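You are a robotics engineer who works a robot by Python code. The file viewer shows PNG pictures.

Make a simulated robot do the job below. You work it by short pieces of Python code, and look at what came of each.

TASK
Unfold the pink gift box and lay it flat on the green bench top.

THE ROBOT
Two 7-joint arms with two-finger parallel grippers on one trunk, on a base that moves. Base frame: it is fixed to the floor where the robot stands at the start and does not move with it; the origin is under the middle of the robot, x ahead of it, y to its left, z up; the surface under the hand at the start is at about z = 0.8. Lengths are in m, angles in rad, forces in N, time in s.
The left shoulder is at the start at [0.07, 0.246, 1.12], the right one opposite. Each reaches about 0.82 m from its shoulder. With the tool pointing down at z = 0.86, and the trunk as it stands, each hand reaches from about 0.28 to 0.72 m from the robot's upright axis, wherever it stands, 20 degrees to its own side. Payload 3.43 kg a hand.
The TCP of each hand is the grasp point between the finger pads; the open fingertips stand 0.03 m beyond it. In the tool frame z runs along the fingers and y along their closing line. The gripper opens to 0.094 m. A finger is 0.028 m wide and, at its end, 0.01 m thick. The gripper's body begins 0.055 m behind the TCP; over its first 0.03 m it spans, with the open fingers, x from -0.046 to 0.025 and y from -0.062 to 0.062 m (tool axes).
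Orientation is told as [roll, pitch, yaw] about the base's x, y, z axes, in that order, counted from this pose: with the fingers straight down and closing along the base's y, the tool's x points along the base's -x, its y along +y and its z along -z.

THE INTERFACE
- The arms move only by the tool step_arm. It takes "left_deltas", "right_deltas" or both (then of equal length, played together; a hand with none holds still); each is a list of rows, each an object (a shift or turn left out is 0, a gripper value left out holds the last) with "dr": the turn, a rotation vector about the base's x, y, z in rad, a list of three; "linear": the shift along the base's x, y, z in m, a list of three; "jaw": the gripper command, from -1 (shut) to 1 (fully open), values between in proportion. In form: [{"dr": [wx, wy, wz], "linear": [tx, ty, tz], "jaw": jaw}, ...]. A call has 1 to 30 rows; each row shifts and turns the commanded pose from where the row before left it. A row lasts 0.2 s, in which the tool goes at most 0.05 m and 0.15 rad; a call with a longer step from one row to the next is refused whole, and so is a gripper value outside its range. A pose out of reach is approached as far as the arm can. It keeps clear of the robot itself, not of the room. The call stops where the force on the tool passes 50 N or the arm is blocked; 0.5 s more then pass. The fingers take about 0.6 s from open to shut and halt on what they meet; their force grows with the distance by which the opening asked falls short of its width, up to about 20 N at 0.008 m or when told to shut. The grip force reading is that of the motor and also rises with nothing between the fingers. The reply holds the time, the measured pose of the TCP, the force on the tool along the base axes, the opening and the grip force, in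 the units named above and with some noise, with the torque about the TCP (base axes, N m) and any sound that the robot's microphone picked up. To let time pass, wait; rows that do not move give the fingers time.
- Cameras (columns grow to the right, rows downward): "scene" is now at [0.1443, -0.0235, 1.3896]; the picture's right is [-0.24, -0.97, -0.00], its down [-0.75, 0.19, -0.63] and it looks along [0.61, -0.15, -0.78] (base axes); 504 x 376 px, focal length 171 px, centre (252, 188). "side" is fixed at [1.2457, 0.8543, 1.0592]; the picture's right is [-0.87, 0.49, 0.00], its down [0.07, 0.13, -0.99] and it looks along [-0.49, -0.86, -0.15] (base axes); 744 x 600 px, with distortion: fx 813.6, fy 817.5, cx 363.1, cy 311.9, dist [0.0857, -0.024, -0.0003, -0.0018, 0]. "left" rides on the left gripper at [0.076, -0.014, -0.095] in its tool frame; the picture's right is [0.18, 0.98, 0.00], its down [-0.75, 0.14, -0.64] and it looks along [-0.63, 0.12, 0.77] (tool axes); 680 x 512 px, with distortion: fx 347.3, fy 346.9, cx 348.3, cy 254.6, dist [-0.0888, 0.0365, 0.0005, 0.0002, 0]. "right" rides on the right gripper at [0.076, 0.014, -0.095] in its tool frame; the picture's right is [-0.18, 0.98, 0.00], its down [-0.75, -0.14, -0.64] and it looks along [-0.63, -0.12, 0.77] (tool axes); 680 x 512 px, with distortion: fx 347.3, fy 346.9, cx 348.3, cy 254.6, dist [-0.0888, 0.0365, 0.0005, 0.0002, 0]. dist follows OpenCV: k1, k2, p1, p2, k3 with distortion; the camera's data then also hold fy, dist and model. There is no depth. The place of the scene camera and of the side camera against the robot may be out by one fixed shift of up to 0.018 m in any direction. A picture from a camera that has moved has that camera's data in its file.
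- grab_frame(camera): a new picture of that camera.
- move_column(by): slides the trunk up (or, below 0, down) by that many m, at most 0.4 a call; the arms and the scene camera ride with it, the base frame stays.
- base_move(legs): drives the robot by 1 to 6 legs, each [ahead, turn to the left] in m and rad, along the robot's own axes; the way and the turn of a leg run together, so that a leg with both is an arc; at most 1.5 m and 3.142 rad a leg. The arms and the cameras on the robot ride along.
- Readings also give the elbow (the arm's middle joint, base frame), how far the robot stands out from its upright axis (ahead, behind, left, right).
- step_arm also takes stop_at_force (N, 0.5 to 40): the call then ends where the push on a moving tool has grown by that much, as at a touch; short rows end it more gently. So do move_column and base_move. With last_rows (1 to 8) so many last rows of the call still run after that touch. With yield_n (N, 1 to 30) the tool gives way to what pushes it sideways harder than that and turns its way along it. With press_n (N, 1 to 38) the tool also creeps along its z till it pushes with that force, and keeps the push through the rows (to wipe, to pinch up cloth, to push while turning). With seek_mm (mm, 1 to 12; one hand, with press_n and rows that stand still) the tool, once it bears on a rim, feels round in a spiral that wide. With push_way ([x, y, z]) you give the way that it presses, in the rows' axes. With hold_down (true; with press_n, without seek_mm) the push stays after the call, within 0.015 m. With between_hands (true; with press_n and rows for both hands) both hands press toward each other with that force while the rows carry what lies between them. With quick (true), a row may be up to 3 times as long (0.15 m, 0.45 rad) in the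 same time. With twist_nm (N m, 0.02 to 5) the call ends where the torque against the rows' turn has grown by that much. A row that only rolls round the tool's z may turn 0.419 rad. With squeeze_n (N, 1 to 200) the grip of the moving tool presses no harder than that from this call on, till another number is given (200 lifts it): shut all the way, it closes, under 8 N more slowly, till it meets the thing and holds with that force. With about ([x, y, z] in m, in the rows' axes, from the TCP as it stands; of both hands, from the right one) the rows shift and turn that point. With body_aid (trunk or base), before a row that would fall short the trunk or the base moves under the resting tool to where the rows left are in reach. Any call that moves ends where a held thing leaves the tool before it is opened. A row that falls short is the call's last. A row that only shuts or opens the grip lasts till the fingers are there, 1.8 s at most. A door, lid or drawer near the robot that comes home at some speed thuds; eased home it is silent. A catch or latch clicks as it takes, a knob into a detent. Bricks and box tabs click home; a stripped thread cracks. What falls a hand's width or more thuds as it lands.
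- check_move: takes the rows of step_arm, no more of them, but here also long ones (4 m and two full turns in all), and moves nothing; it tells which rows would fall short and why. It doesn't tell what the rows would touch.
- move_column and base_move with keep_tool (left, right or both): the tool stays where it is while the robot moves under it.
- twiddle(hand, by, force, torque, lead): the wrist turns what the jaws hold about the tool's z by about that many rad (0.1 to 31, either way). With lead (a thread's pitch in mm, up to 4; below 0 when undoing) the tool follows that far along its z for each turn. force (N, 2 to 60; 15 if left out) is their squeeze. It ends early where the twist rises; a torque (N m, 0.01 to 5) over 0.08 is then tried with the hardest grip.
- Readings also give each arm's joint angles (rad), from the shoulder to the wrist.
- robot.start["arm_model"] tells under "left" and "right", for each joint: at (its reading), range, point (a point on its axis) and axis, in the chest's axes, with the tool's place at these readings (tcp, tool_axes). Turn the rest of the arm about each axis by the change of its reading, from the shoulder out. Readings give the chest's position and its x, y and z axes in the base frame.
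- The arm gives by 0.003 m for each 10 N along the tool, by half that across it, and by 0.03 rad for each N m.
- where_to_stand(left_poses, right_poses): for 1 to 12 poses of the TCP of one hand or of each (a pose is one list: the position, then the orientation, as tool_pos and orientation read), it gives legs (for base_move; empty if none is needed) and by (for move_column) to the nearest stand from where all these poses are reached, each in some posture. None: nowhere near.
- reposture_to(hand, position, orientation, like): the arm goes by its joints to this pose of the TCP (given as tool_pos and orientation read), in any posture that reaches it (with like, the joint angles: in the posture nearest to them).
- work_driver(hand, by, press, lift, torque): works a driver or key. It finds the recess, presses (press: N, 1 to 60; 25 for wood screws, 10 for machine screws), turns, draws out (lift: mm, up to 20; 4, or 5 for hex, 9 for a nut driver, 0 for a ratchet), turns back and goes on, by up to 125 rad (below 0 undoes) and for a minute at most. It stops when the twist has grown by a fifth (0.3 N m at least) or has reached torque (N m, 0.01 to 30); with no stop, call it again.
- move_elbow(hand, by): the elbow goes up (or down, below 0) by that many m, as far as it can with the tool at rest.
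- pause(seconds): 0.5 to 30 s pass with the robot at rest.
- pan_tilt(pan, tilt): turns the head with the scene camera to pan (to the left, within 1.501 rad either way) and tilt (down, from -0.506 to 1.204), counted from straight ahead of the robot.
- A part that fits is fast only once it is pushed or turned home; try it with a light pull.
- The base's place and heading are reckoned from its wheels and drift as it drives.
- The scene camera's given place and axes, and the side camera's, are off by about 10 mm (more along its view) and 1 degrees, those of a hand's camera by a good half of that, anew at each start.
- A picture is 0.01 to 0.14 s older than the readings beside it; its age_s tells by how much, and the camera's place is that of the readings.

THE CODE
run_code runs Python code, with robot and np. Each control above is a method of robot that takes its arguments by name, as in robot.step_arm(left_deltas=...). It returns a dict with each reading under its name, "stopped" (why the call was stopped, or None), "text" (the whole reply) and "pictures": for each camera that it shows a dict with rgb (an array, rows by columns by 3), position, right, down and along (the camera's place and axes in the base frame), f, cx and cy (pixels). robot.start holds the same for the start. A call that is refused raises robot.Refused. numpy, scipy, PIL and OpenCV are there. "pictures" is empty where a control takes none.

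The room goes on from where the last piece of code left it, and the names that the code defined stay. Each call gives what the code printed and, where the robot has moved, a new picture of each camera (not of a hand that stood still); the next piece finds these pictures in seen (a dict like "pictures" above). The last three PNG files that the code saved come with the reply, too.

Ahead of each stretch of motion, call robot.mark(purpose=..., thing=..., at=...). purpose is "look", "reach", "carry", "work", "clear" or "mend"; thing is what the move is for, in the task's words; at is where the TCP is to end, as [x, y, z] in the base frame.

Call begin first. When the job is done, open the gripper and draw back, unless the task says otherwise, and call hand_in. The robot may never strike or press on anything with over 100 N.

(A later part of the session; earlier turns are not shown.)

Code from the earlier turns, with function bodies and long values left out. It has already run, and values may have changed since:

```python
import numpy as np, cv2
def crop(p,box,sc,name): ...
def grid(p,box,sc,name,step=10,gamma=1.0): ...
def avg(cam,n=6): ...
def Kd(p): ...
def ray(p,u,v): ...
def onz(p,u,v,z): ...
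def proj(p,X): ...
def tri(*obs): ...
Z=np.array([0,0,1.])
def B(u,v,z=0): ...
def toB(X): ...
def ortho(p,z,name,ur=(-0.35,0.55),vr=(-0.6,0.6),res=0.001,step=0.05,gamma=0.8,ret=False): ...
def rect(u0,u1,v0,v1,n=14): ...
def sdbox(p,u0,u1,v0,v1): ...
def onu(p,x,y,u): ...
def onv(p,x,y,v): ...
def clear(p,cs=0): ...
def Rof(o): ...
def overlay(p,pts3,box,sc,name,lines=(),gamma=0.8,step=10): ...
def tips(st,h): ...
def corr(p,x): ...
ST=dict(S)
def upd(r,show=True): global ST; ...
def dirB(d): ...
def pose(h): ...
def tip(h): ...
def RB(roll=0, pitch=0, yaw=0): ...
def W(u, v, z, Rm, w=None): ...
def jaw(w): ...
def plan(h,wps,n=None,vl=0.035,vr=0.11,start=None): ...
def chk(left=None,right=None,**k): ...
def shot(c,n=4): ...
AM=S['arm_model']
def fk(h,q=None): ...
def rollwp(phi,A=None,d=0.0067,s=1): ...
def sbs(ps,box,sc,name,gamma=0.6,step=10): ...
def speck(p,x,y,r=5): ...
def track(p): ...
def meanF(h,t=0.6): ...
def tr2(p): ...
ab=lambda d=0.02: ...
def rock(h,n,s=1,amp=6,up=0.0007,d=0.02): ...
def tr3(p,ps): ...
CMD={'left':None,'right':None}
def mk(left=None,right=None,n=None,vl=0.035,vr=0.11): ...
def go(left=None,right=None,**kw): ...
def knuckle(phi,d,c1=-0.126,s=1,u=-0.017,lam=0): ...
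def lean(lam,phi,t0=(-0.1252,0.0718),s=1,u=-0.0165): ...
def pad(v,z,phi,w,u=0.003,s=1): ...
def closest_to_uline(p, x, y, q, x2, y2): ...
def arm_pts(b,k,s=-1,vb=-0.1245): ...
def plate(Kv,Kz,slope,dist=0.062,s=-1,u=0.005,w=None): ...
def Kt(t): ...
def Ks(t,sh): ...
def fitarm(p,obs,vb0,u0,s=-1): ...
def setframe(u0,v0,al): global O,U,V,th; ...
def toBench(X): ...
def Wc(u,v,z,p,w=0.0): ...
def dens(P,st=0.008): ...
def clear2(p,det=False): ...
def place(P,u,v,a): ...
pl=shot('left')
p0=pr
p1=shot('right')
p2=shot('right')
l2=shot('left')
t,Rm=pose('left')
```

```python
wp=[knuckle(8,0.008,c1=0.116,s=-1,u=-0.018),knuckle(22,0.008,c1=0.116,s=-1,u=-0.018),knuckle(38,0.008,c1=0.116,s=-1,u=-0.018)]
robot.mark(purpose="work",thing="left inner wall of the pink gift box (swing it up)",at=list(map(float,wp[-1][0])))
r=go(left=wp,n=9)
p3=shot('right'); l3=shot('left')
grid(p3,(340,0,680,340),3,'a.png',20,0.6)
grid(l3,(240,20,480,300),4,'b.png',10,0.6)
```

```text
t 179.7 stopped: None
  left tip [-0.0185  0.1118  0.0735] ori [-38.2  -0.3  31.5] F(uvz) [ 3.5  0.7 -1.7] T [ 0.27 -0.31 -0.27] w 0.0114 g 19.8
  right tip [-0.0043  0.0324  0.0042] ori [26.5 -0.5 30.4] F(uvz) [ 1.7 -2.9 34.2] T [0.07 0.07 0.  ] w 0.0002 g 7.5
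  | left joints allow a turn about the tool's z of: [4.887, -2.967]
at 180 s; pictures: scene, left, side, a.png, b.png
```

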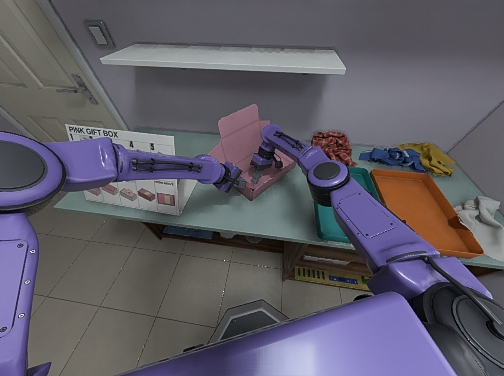

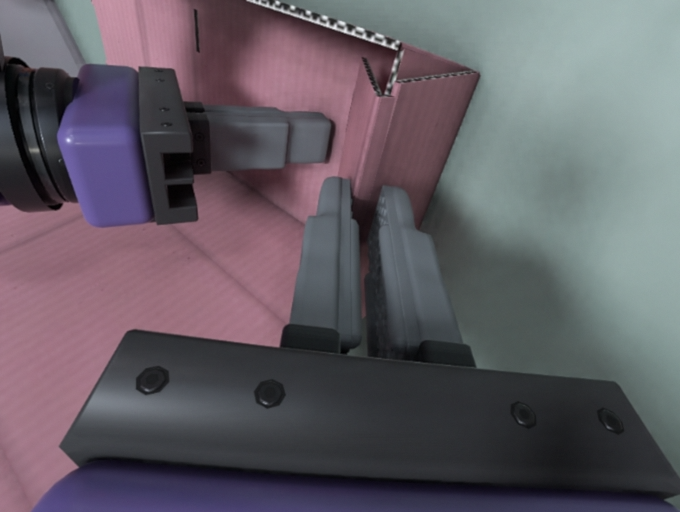

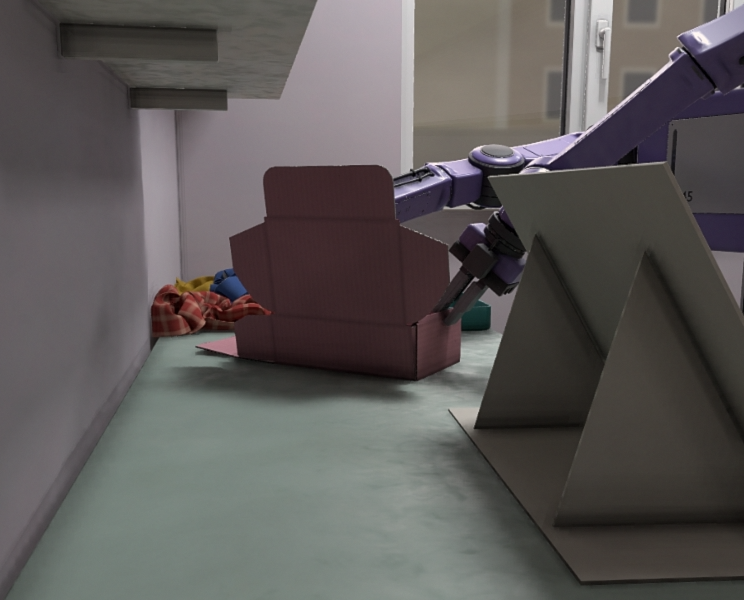

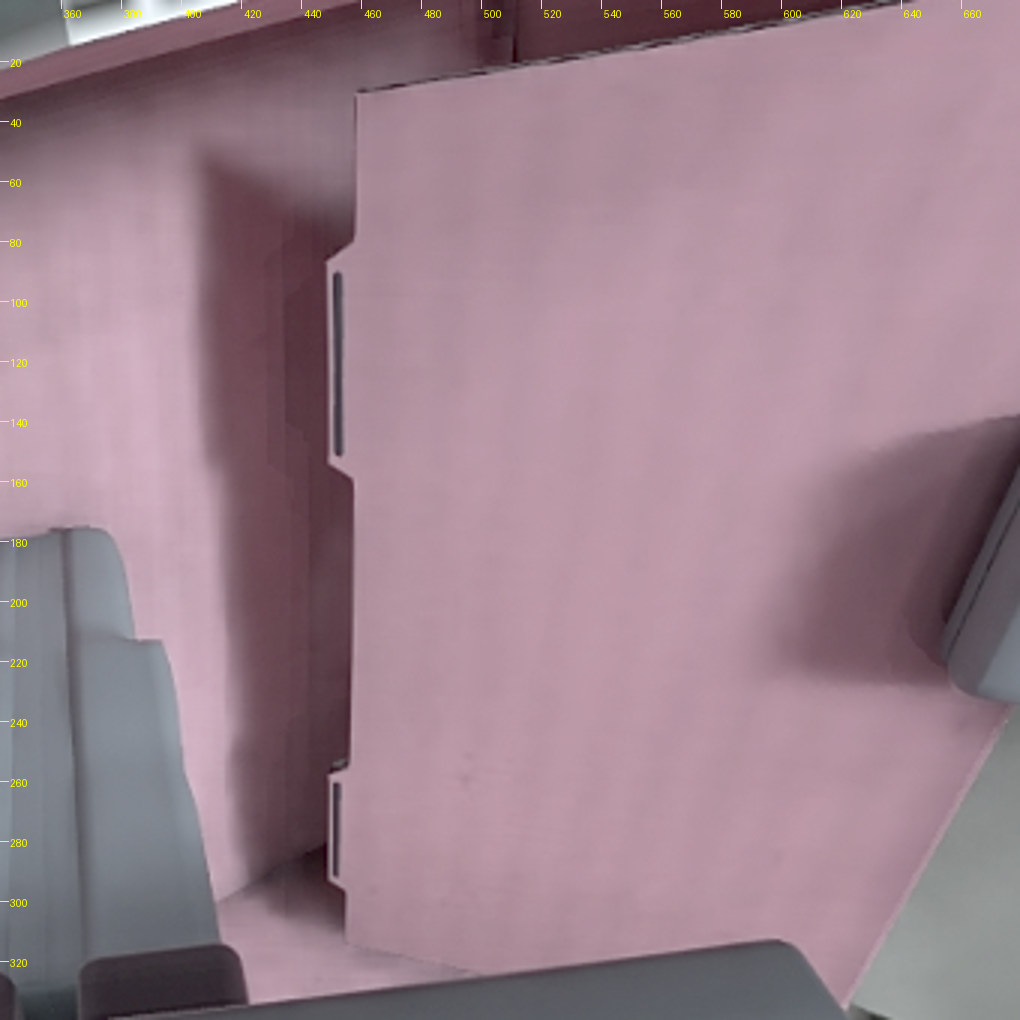

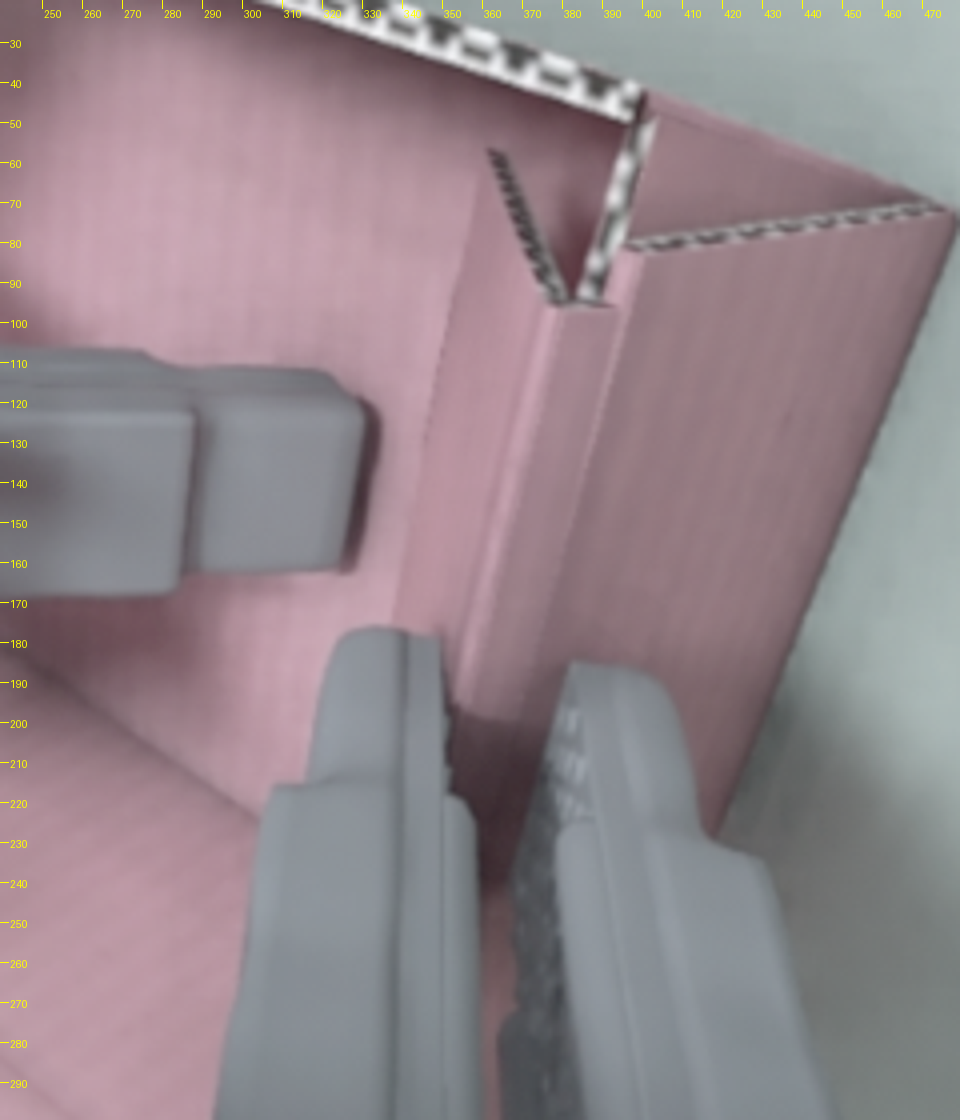

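```python
P=fk('left'); print(np.array([toBench(p) for p in P]).round(3)); print('elbow',toBench(ST['left_elbow']))
t,Rm=pose('left'); Lw=np.linalg.norm(P[5]-t); print('wrist dist',Lw,np.linalg.norm(P[4]-t),np.linalg.norm(P[3]-P[5]),np.linalg.norm(P[1]-P[3]))
a,b=np.meshgrid(np.linspace(0,1,30),np.linspace(0.1635,0.6,45))
CARD=np.stack([-0.165+0.16*a,b,0.275*a],-1).reshape(-1,3)
def dcard(p,q):
    s=np.linspace(0,1,30)[:,None]; L=toBench(p)+(toBench(q)-toBench(p))*s
    return np.linalg.norm(L[:,None]-CARD[None],axis=-1).min().round(3)
print('now',dcard(P[3],P[5]),dcard(P[5],t))
for nm,wp in (('68',knuckle(68,0.007,c1=0.116,s=-1,u=-0.018)),('lean',lean(28,70,t0=(0.1145,0.0755),s=-1,u=-0.018)),('over',W(-0.018,0.205,0.088,RB(roll=-72))),('hook',W(-0.018,0.24,0.03,RB(roll=-30)))):
    w=wp[0]-Lw*wp[1][:,2]; print(nm,'wrist',toBench(w).round(3),'forearm-card',dcard(P[3],w),'hand-card',dcard(w,wp[0]))
ps=shot('side'); grid(ps,(180,130,620,420),3,'a.png',20,0.7)
```

```text
[[-0.588 -0.006  0.321]
 [-0.613  0.059  0.321]
 [-0.544  0.09   0.363]
 [-0.365  0.151  0.442]
 [-0.273  0.117  0.39 ]
 [-0.125  0.021  0.246]
 [-0.097  0.001  0.203]
 [-0.03  -0.049  0.098]]
elbow [-0.3584  0.1499  0.4395]
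wrist dist 0.19077794746958657 0.41568711483455717 0.3357360026704451 0.29109761525605576
now 0.168 0.167
68 wrist [-0.18   0.065  0.158] forearm-card 0.135 hand-card 0.134
lean wrist [-0.21   0.088  0.142] forearm-card 0.134 hand-card 0.125
over wrist [-0.256  0.122  0.156] forearm-card 0.163 hand-card 0.124
hook wrist [-0.205  0.083  0.221] forearm-card 0.166 hand-card 0.127
at 180 s; pictures: a.png
```

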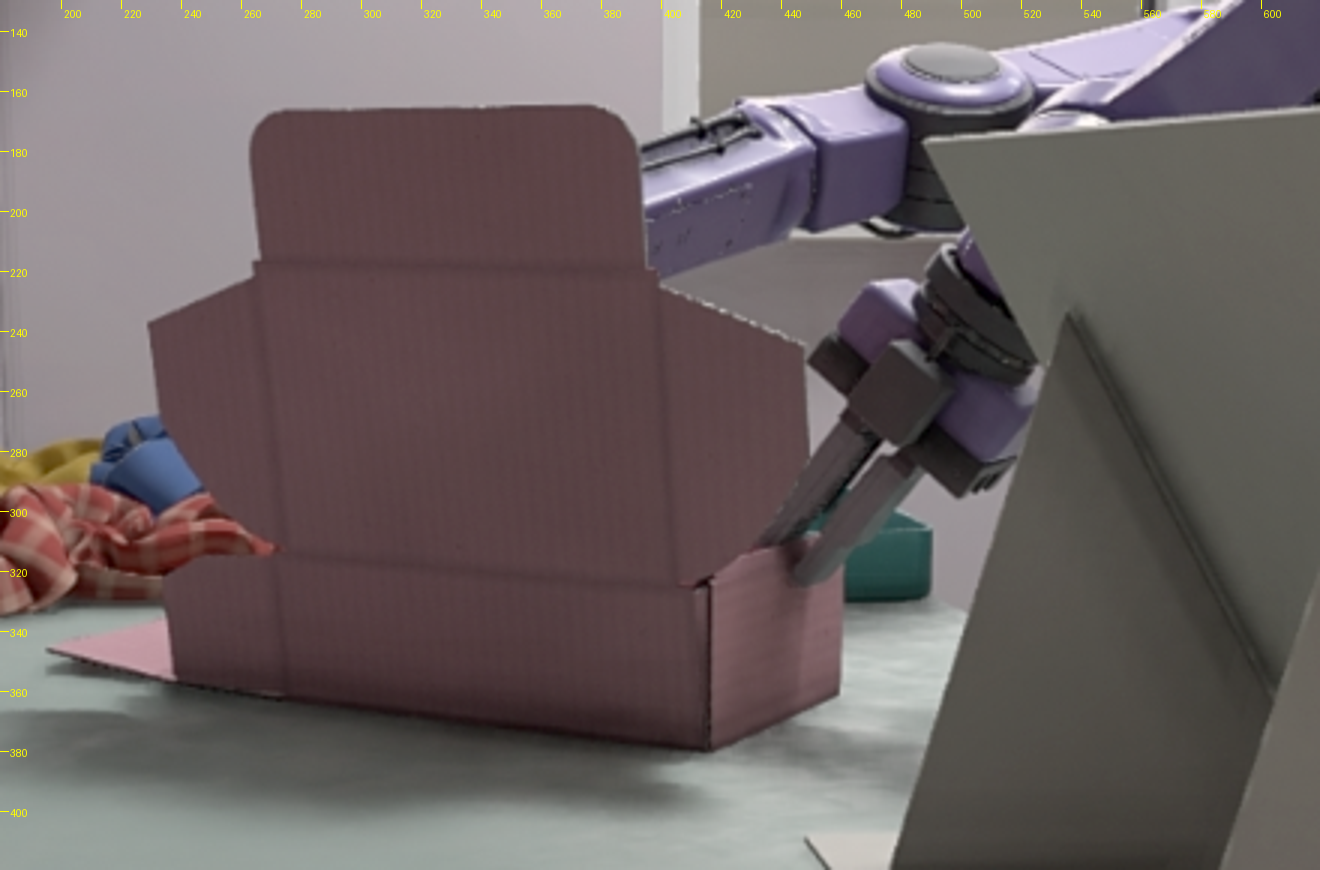

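```python
wp=[knuckle(53,0.0072,c1=0.1158,s=-1,u=-0.0178),knuckle(68,0.0072,c1=0.1158,s=-1,u=-0.0178)]
robot.mark(purpose="work",thing="left inner wall of the pink gift box (swing it up)",at=list(map(float,wp[-1][0])))
r=go(left=wp,n=7)
p4=shot('right'); l4=shot('left')
grid(p4,(340,0,680,340),3,'a.png',20,0.6)
grid(l4,(280,20,560,300),4,'b.png',10,0.6)
```

```text
t 181.6 stopped: None
  left tip [-0.018   0.1146  0.077 ] ori [-68.5  -0.1  31.2] F(uvz) [2.5 2.4 0.5] T [ 0.1  -0.1  -0.09] w 0.0099 g 20.2
  right tip [-0.0044  0.0325  0.0042] ori [26.5 -0.4 30.4] F(uvz) [ 3.9 -4.5 33.7] T [ 0.06 -0.01  0.01] w 0.0002 g 7.4
  | left joints allow a turn about the tool's z of: [3.142, -5.236]
at 182 s; pictures: scene, left, side, a.png, b.png
```

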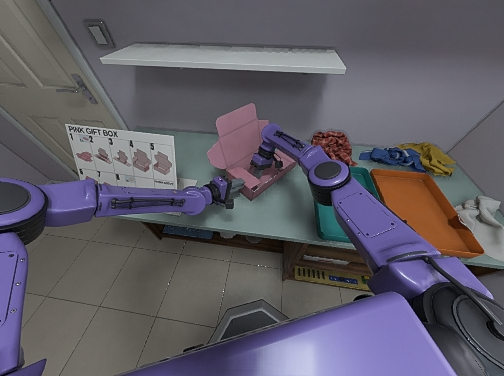

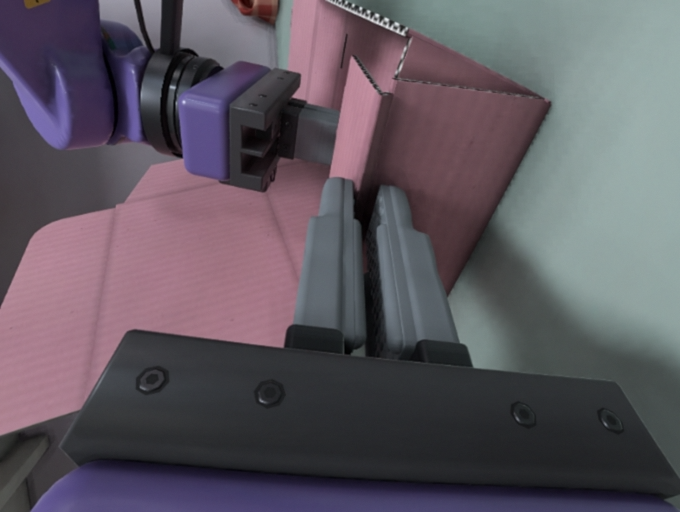

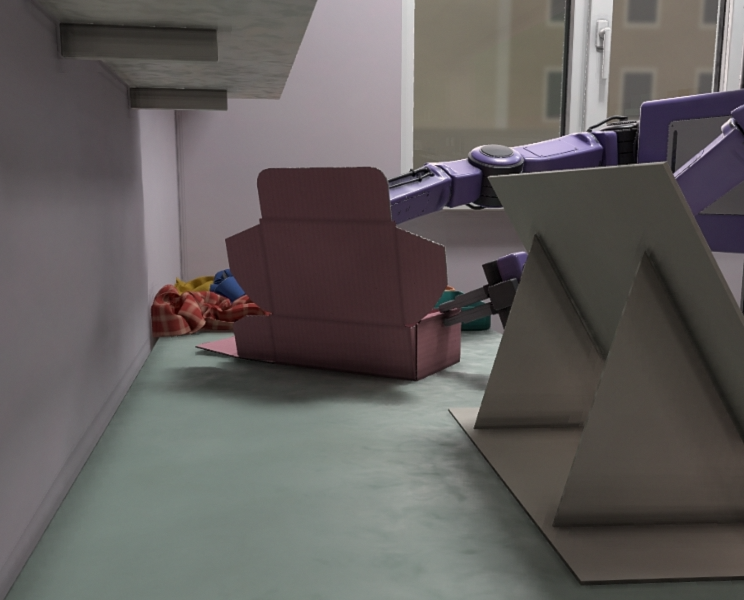

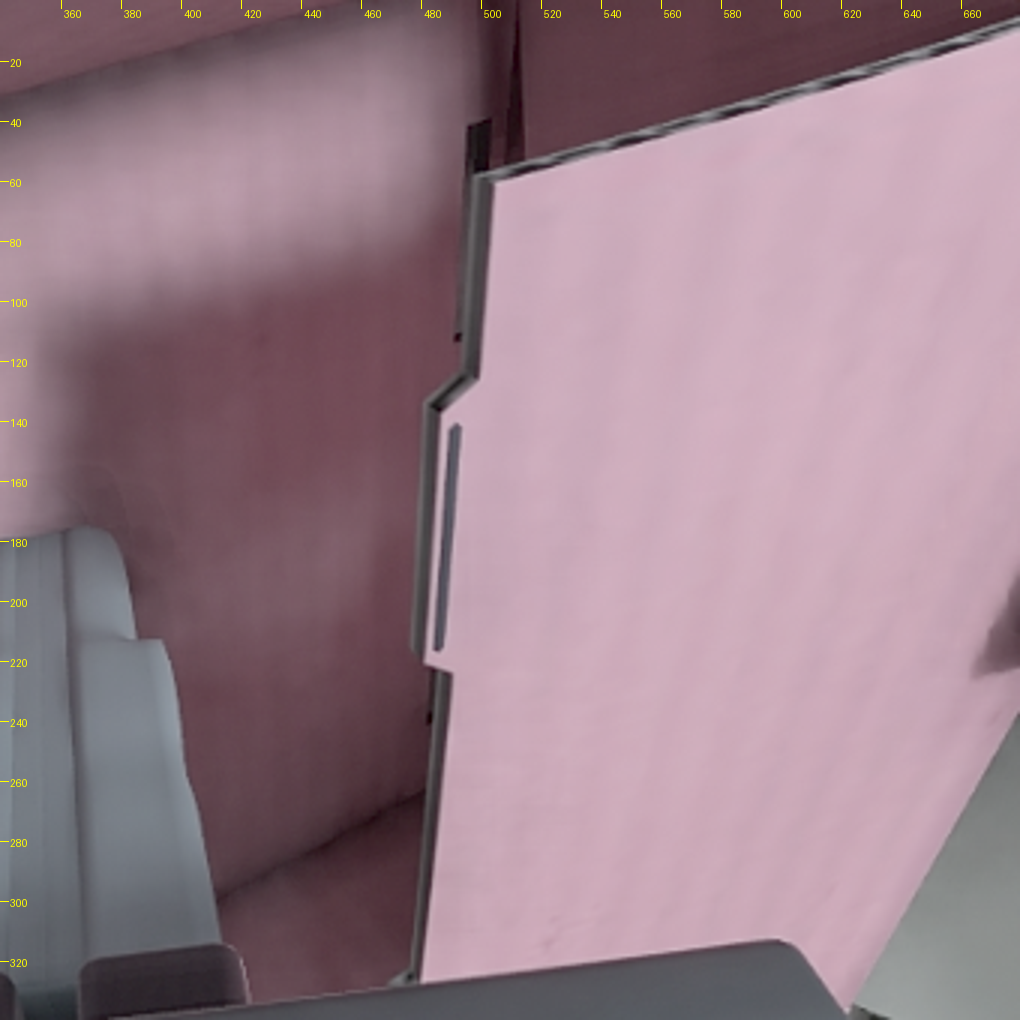

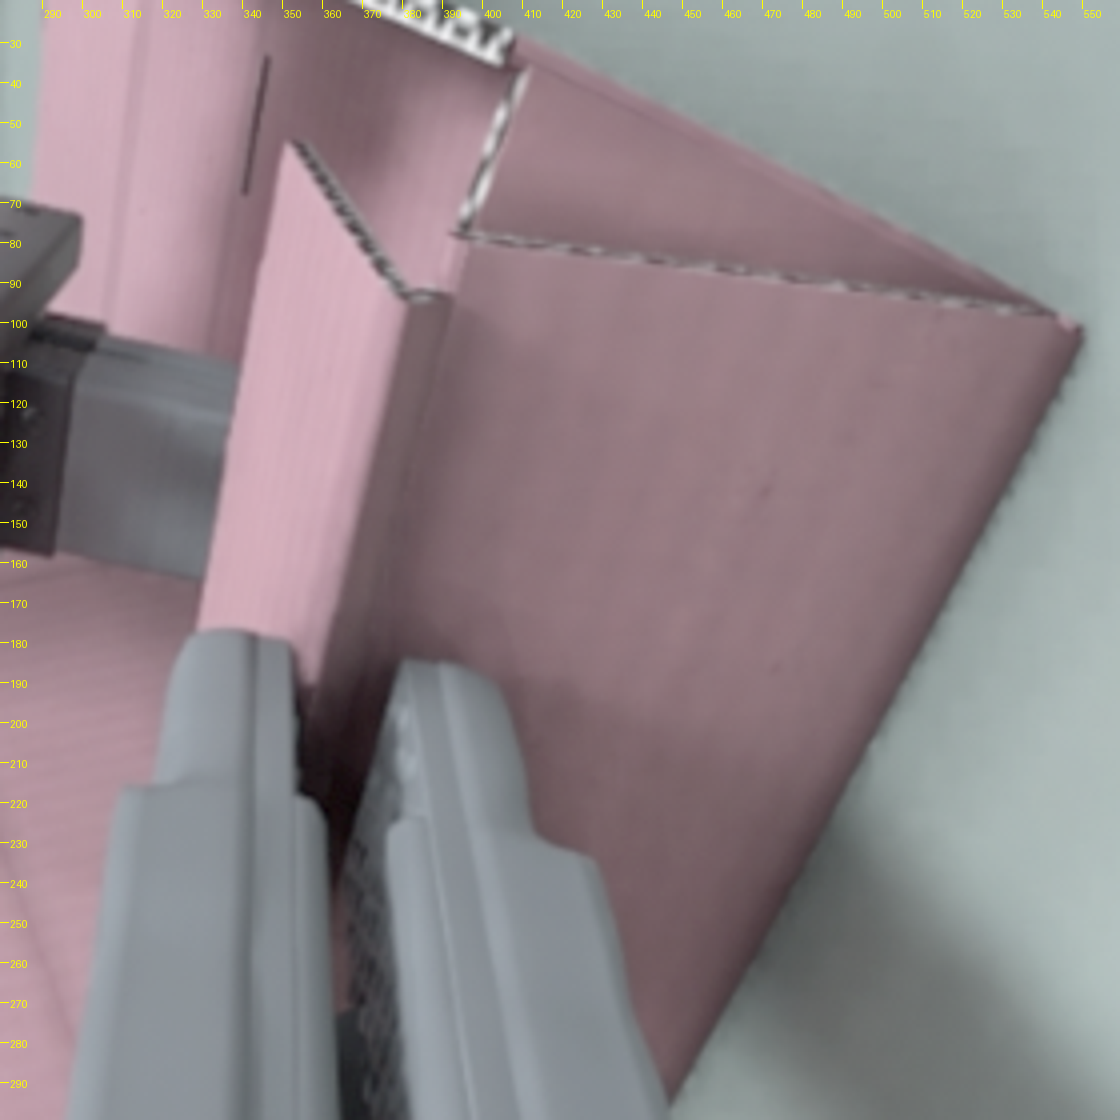

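```python
t0=(0.1146,0.0762)
wp=[lean(l,ph,t0=t0,s=-1,u=-0.0178) for l,ph in ((9,67),(18,68),(27,70),(34,70))]
chk(left=wp,n=10)
robot.mark(purpose="work",thing="left side wall of the pink gift box (lean it outward)",at=list(map(float,wp[-1][0])))
r=go(left=wp,n=10)
p5=shot('right'); l5=shot('left')
grid(p5,(0,0,680,512),1.6,'a.png',50,0.6)
grid(l5,(200,0,600,340),3,'b.png',20,0.6)
```

```text
every row is in reach
t 187.0 stopped: None
  left tip [-0.0183  0.1559  0.069 ] ori [-71.5  -0.1  31.6] F(uvz) [1.4 4.4 8.3] T [-0.25 -0.05 -0.01] w 0.0059 g 20.0
  right tip [-0.0045  0.0325  0.0042] ori [26.4 -0.5 30.4] F(uvz) [ 4.1 -6.1 34.9] T [ 0.05 -0.02  0.04] w 0.0002 g 7.3
  | left joints allow a turn about the tool's z of: [4.363, -5.236]
at 187 s; pictures: scene, left, side, a.png, b.png
```

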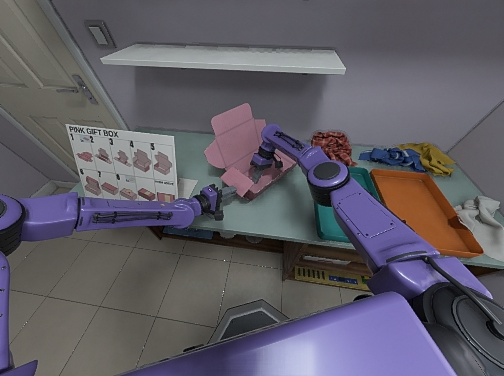

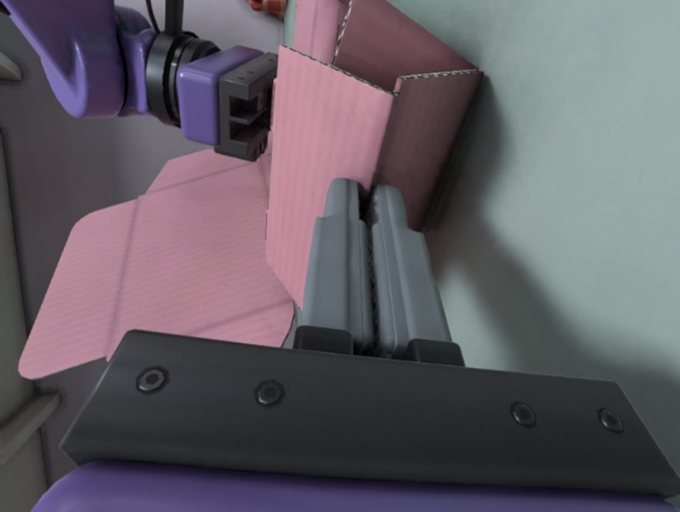

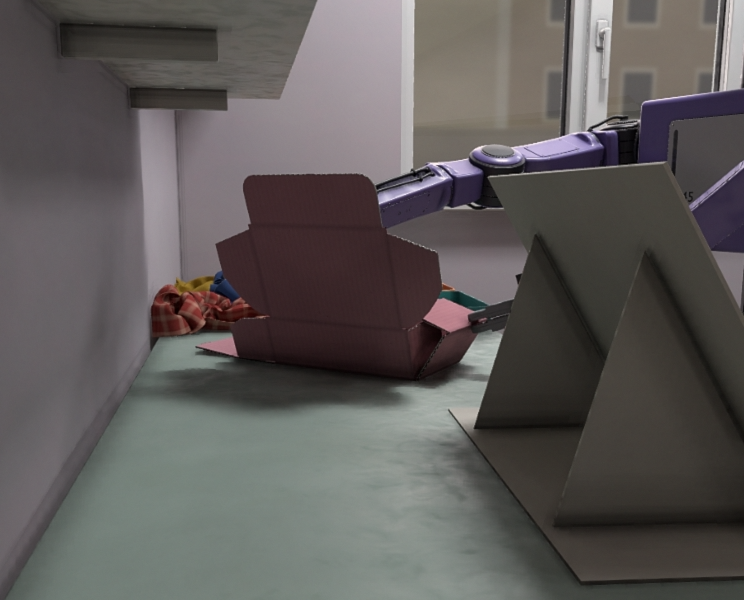

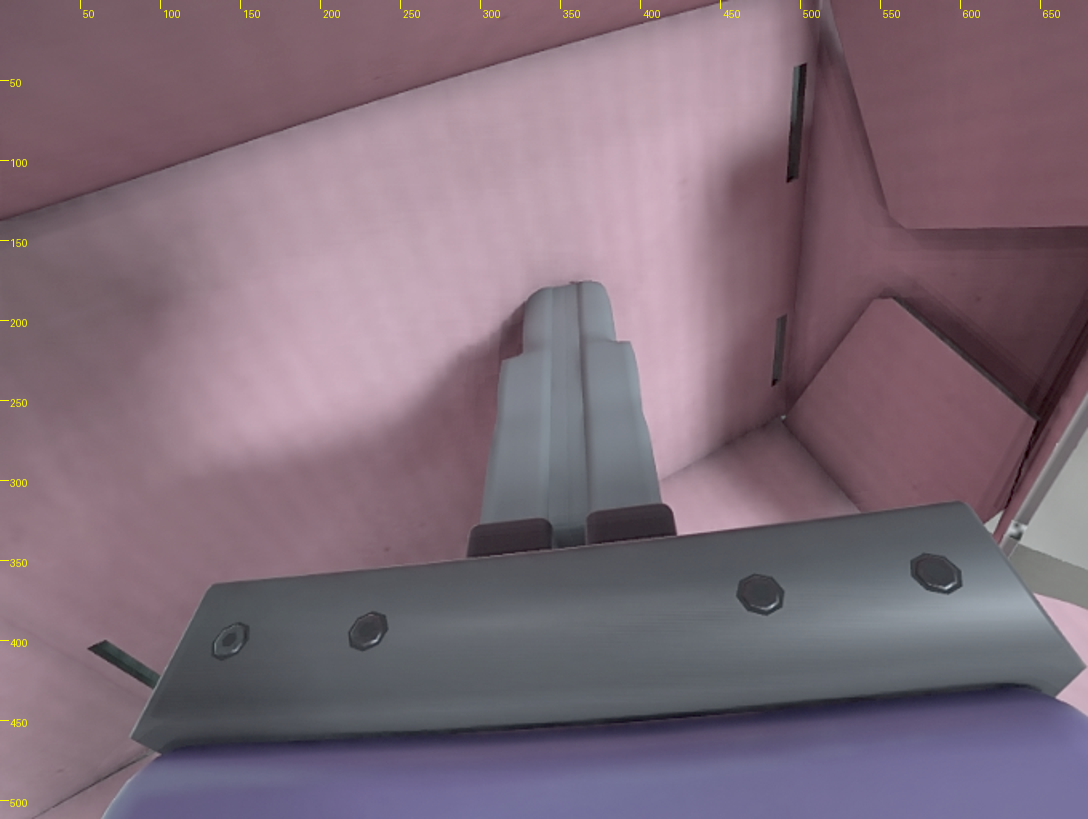

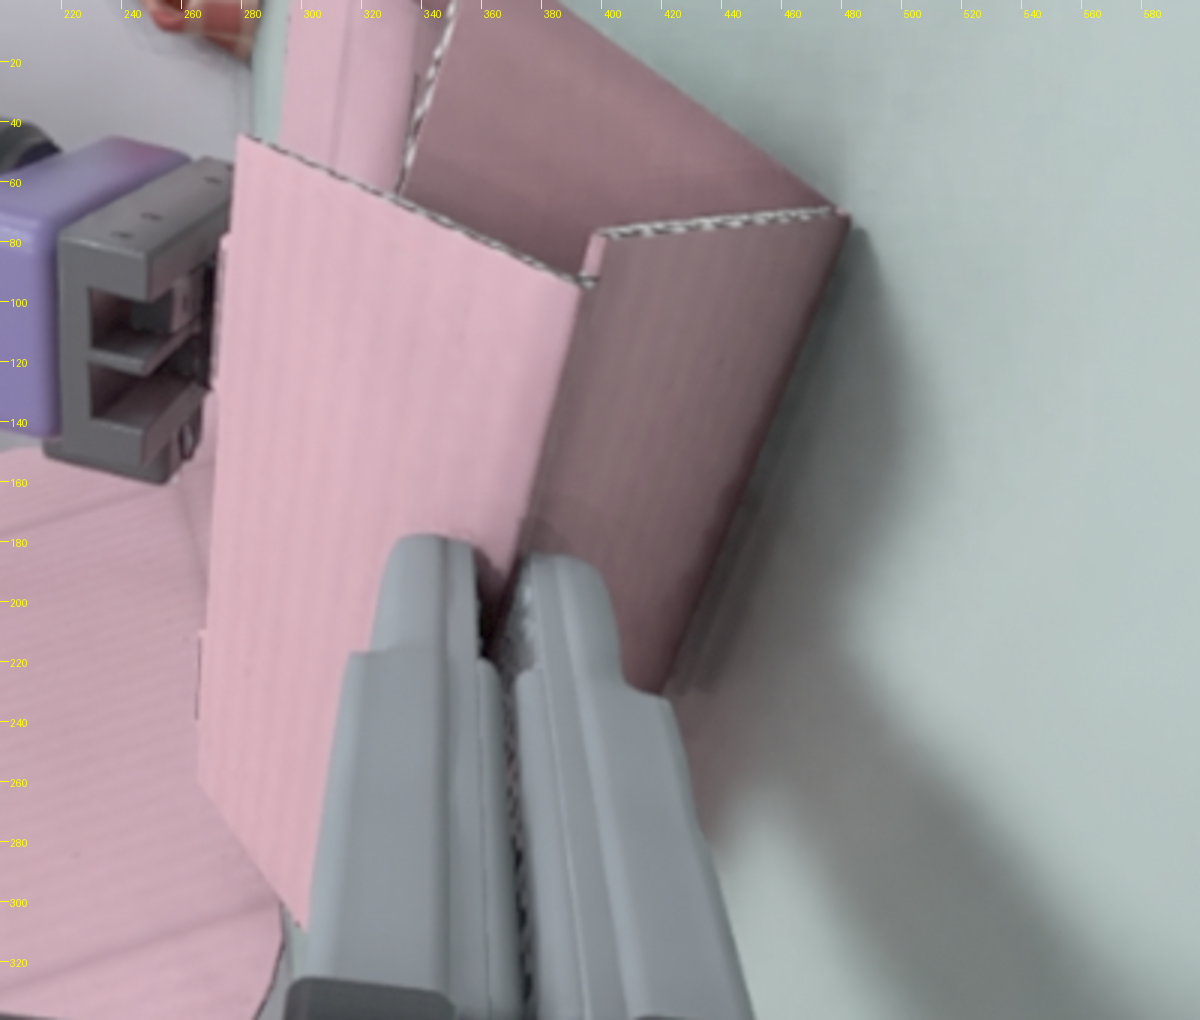

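```python
for nm,(x,y),u in (('e front',(280,45),-0.0635),('c2 front',(393,94),-0.0635),('c1 front',(400,78),-0.070),('b front',(482,71),-0.070),('e back',(266,260),0.0675)):
    print(nm,onu(l5,x,y,u).round(4))
ps5=shot('side'); grid(ps5,(190,160,520,400),4,'a.png',20,0.6)
pc5=shot('scene',6); grid(pc5,(180,90,320,230),8,'b.png',10,0.8)
def lidpts(t,t2=None):
    a=np.radians(t); b=np.radians(t if t2 is None else t2)
    f=lambda r,v:B(0.074+min(r,0.076)*np.sin(a)+max(r-0.076,0)*np.sin(b),v,0.001+min(r,0.076)*np.cos(a)+max(r-0.076,0)*np.cos(b))
    return np.array([f(0,0.114),f(0.076,0.114),f(0.218,0.114),f(0.218,-0.114),f(0.29,0.0)])
for t in (5,15,20,25): print(t,proj(ps5,lidpts(t)).round(0).tolist())
```

```text
e front [-0.0635  0.0917  0.0946]
c2 front [-0.0635  0.1496  0.0651]
c1 front [-0.07    0.1544  0.0665]
b front [-0.07    0.1179  0.0062]
e back [0.0675 0.0875 0.0948]
5 [[418.0, 387.0], [416.0, 332.0], [413.0, 223.0], [267.0, 220.0], [334.0, 167.0]]
15 [[418.0, 387.0], [412.0, 335.0], [400.0, 230.0], [251.0, 226.0], [314.0, 173.0]]
20 [[418.0, 387.0], [410.0, 337.0], [394.0, 235.0], [243.0, 231.0], [303.0, 179.0]]
25 [[418.0, 387.0], [408.0, 340.0], [387.0, 242.0], [235.0, 237.0], [293.0, 187.0]]
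at 187 s; pictures: a.png, b.png
```

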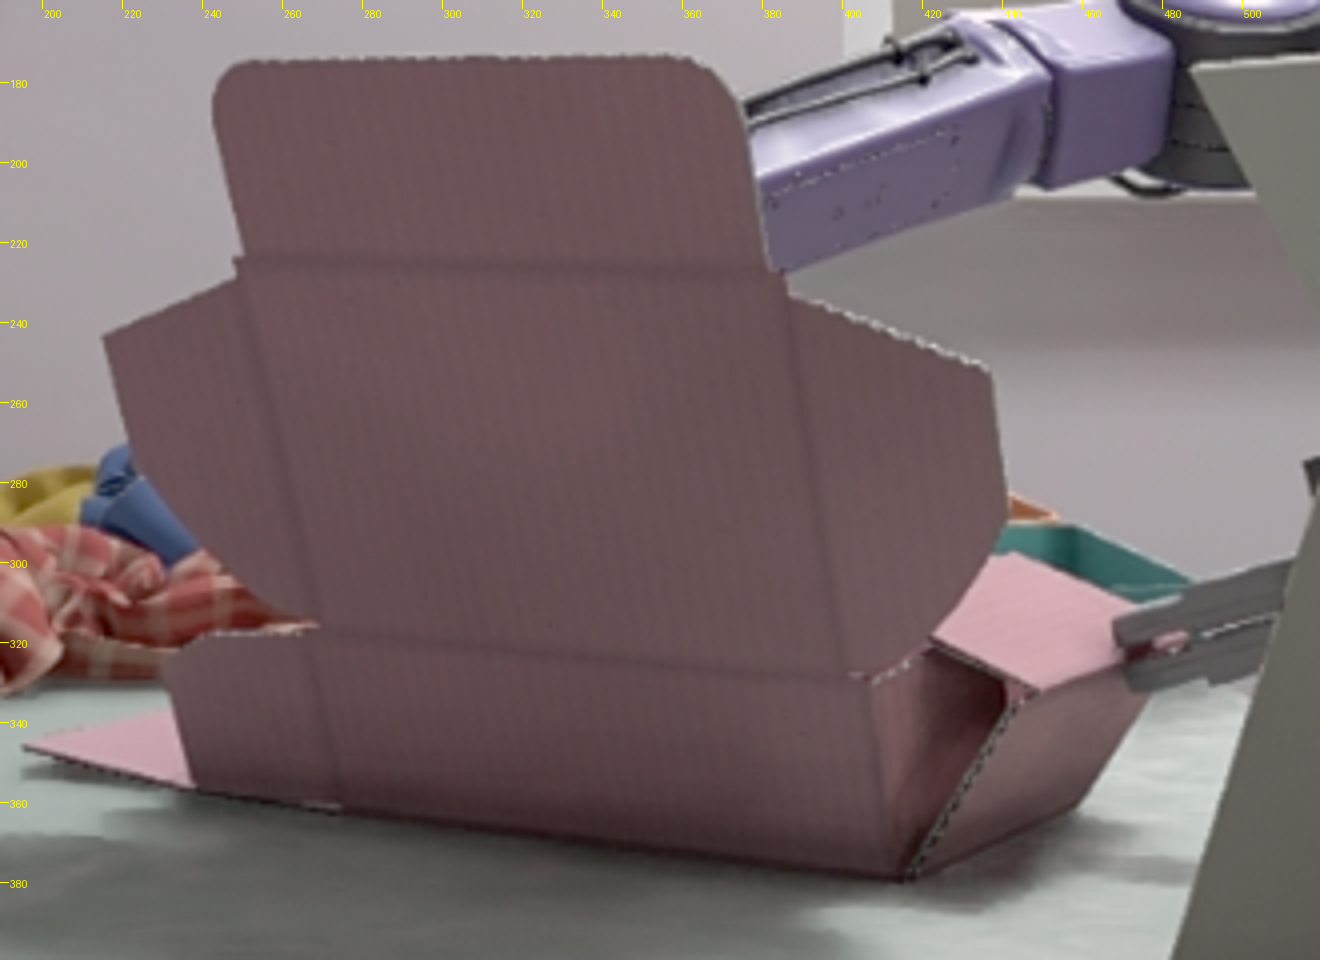

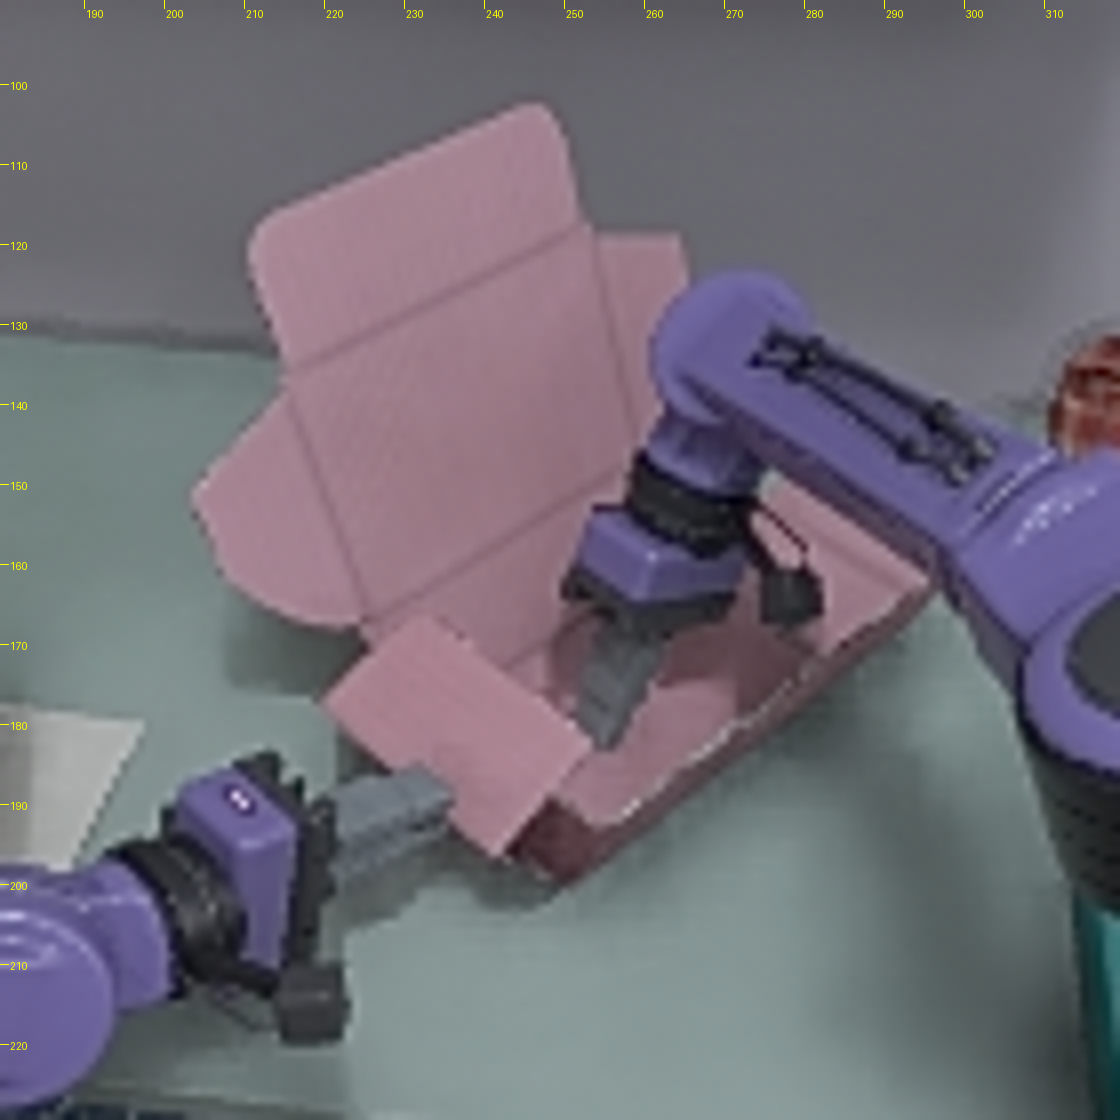

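```python
u=-0.012
wp=[W(-0.0178,0.160,0.070,RB(roll=-70),0.016),W(-0.016,0.178,0.085,RB(roll=-62),0.03),W(u,0.178,0.135,RB(roll=-30),0.04),W(u,0.135,0.168,RB(roll=8),0.05)]
chk(left=wp+[W(u,0.10,0.15,RB(roll=30),0.05),W(u,0.12,0.112,RB(roll=35),0.04)],n=30)
robot.mark(purpose="reach",thing="free edge of the left inner wall of the pink gift box",at=list(map(float,wp[-1][0])))
r=go(left=wp,vl=0.03,vr=0.12)
p6=shot('right'); l6=shot('left'); s6=shot('side')
grid(s6,(150,160,560,450),3,'a.png',20,0.6)
grid(l6,(100,0,580,380),2.5,'b.png',20,0.6)
```

```text
left hand would fall short: row 21, 22, 23, 24, 25, 26, 27 (row 21: the arm would meet the robot's body; short by 0.004 m and 0.035 rad; no clear posture reaches the last pose from here; it does with the base 0.45 m ahead and 0.0 to the left and the trunk moved by -0.3; with body_aid the robot looks for a place from which the rows are in reach)
t 192.2 stopped: None
  left tip [-0.0141  0.1345  0.1677] ori [ 7.3 -0.1 31.8] F(uvz) [ 0.4 -0.3  0.3] T [ 0.02 -0.03 -0.01] w 0.0498 g 0.2
  right tip [-0.0044  0.0325  0.0043] ori [26.5 -0.5 30.4] F(uvz) [ 3.3 -3.8 36.5] T [0.08 0.06 0.03] w 0.0002 g 7.0
  | left joints allow a turn about the tool's z of: [5.236, -1.047]
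at 192 s; pictures: scene, left, side, a.png, b.png
```

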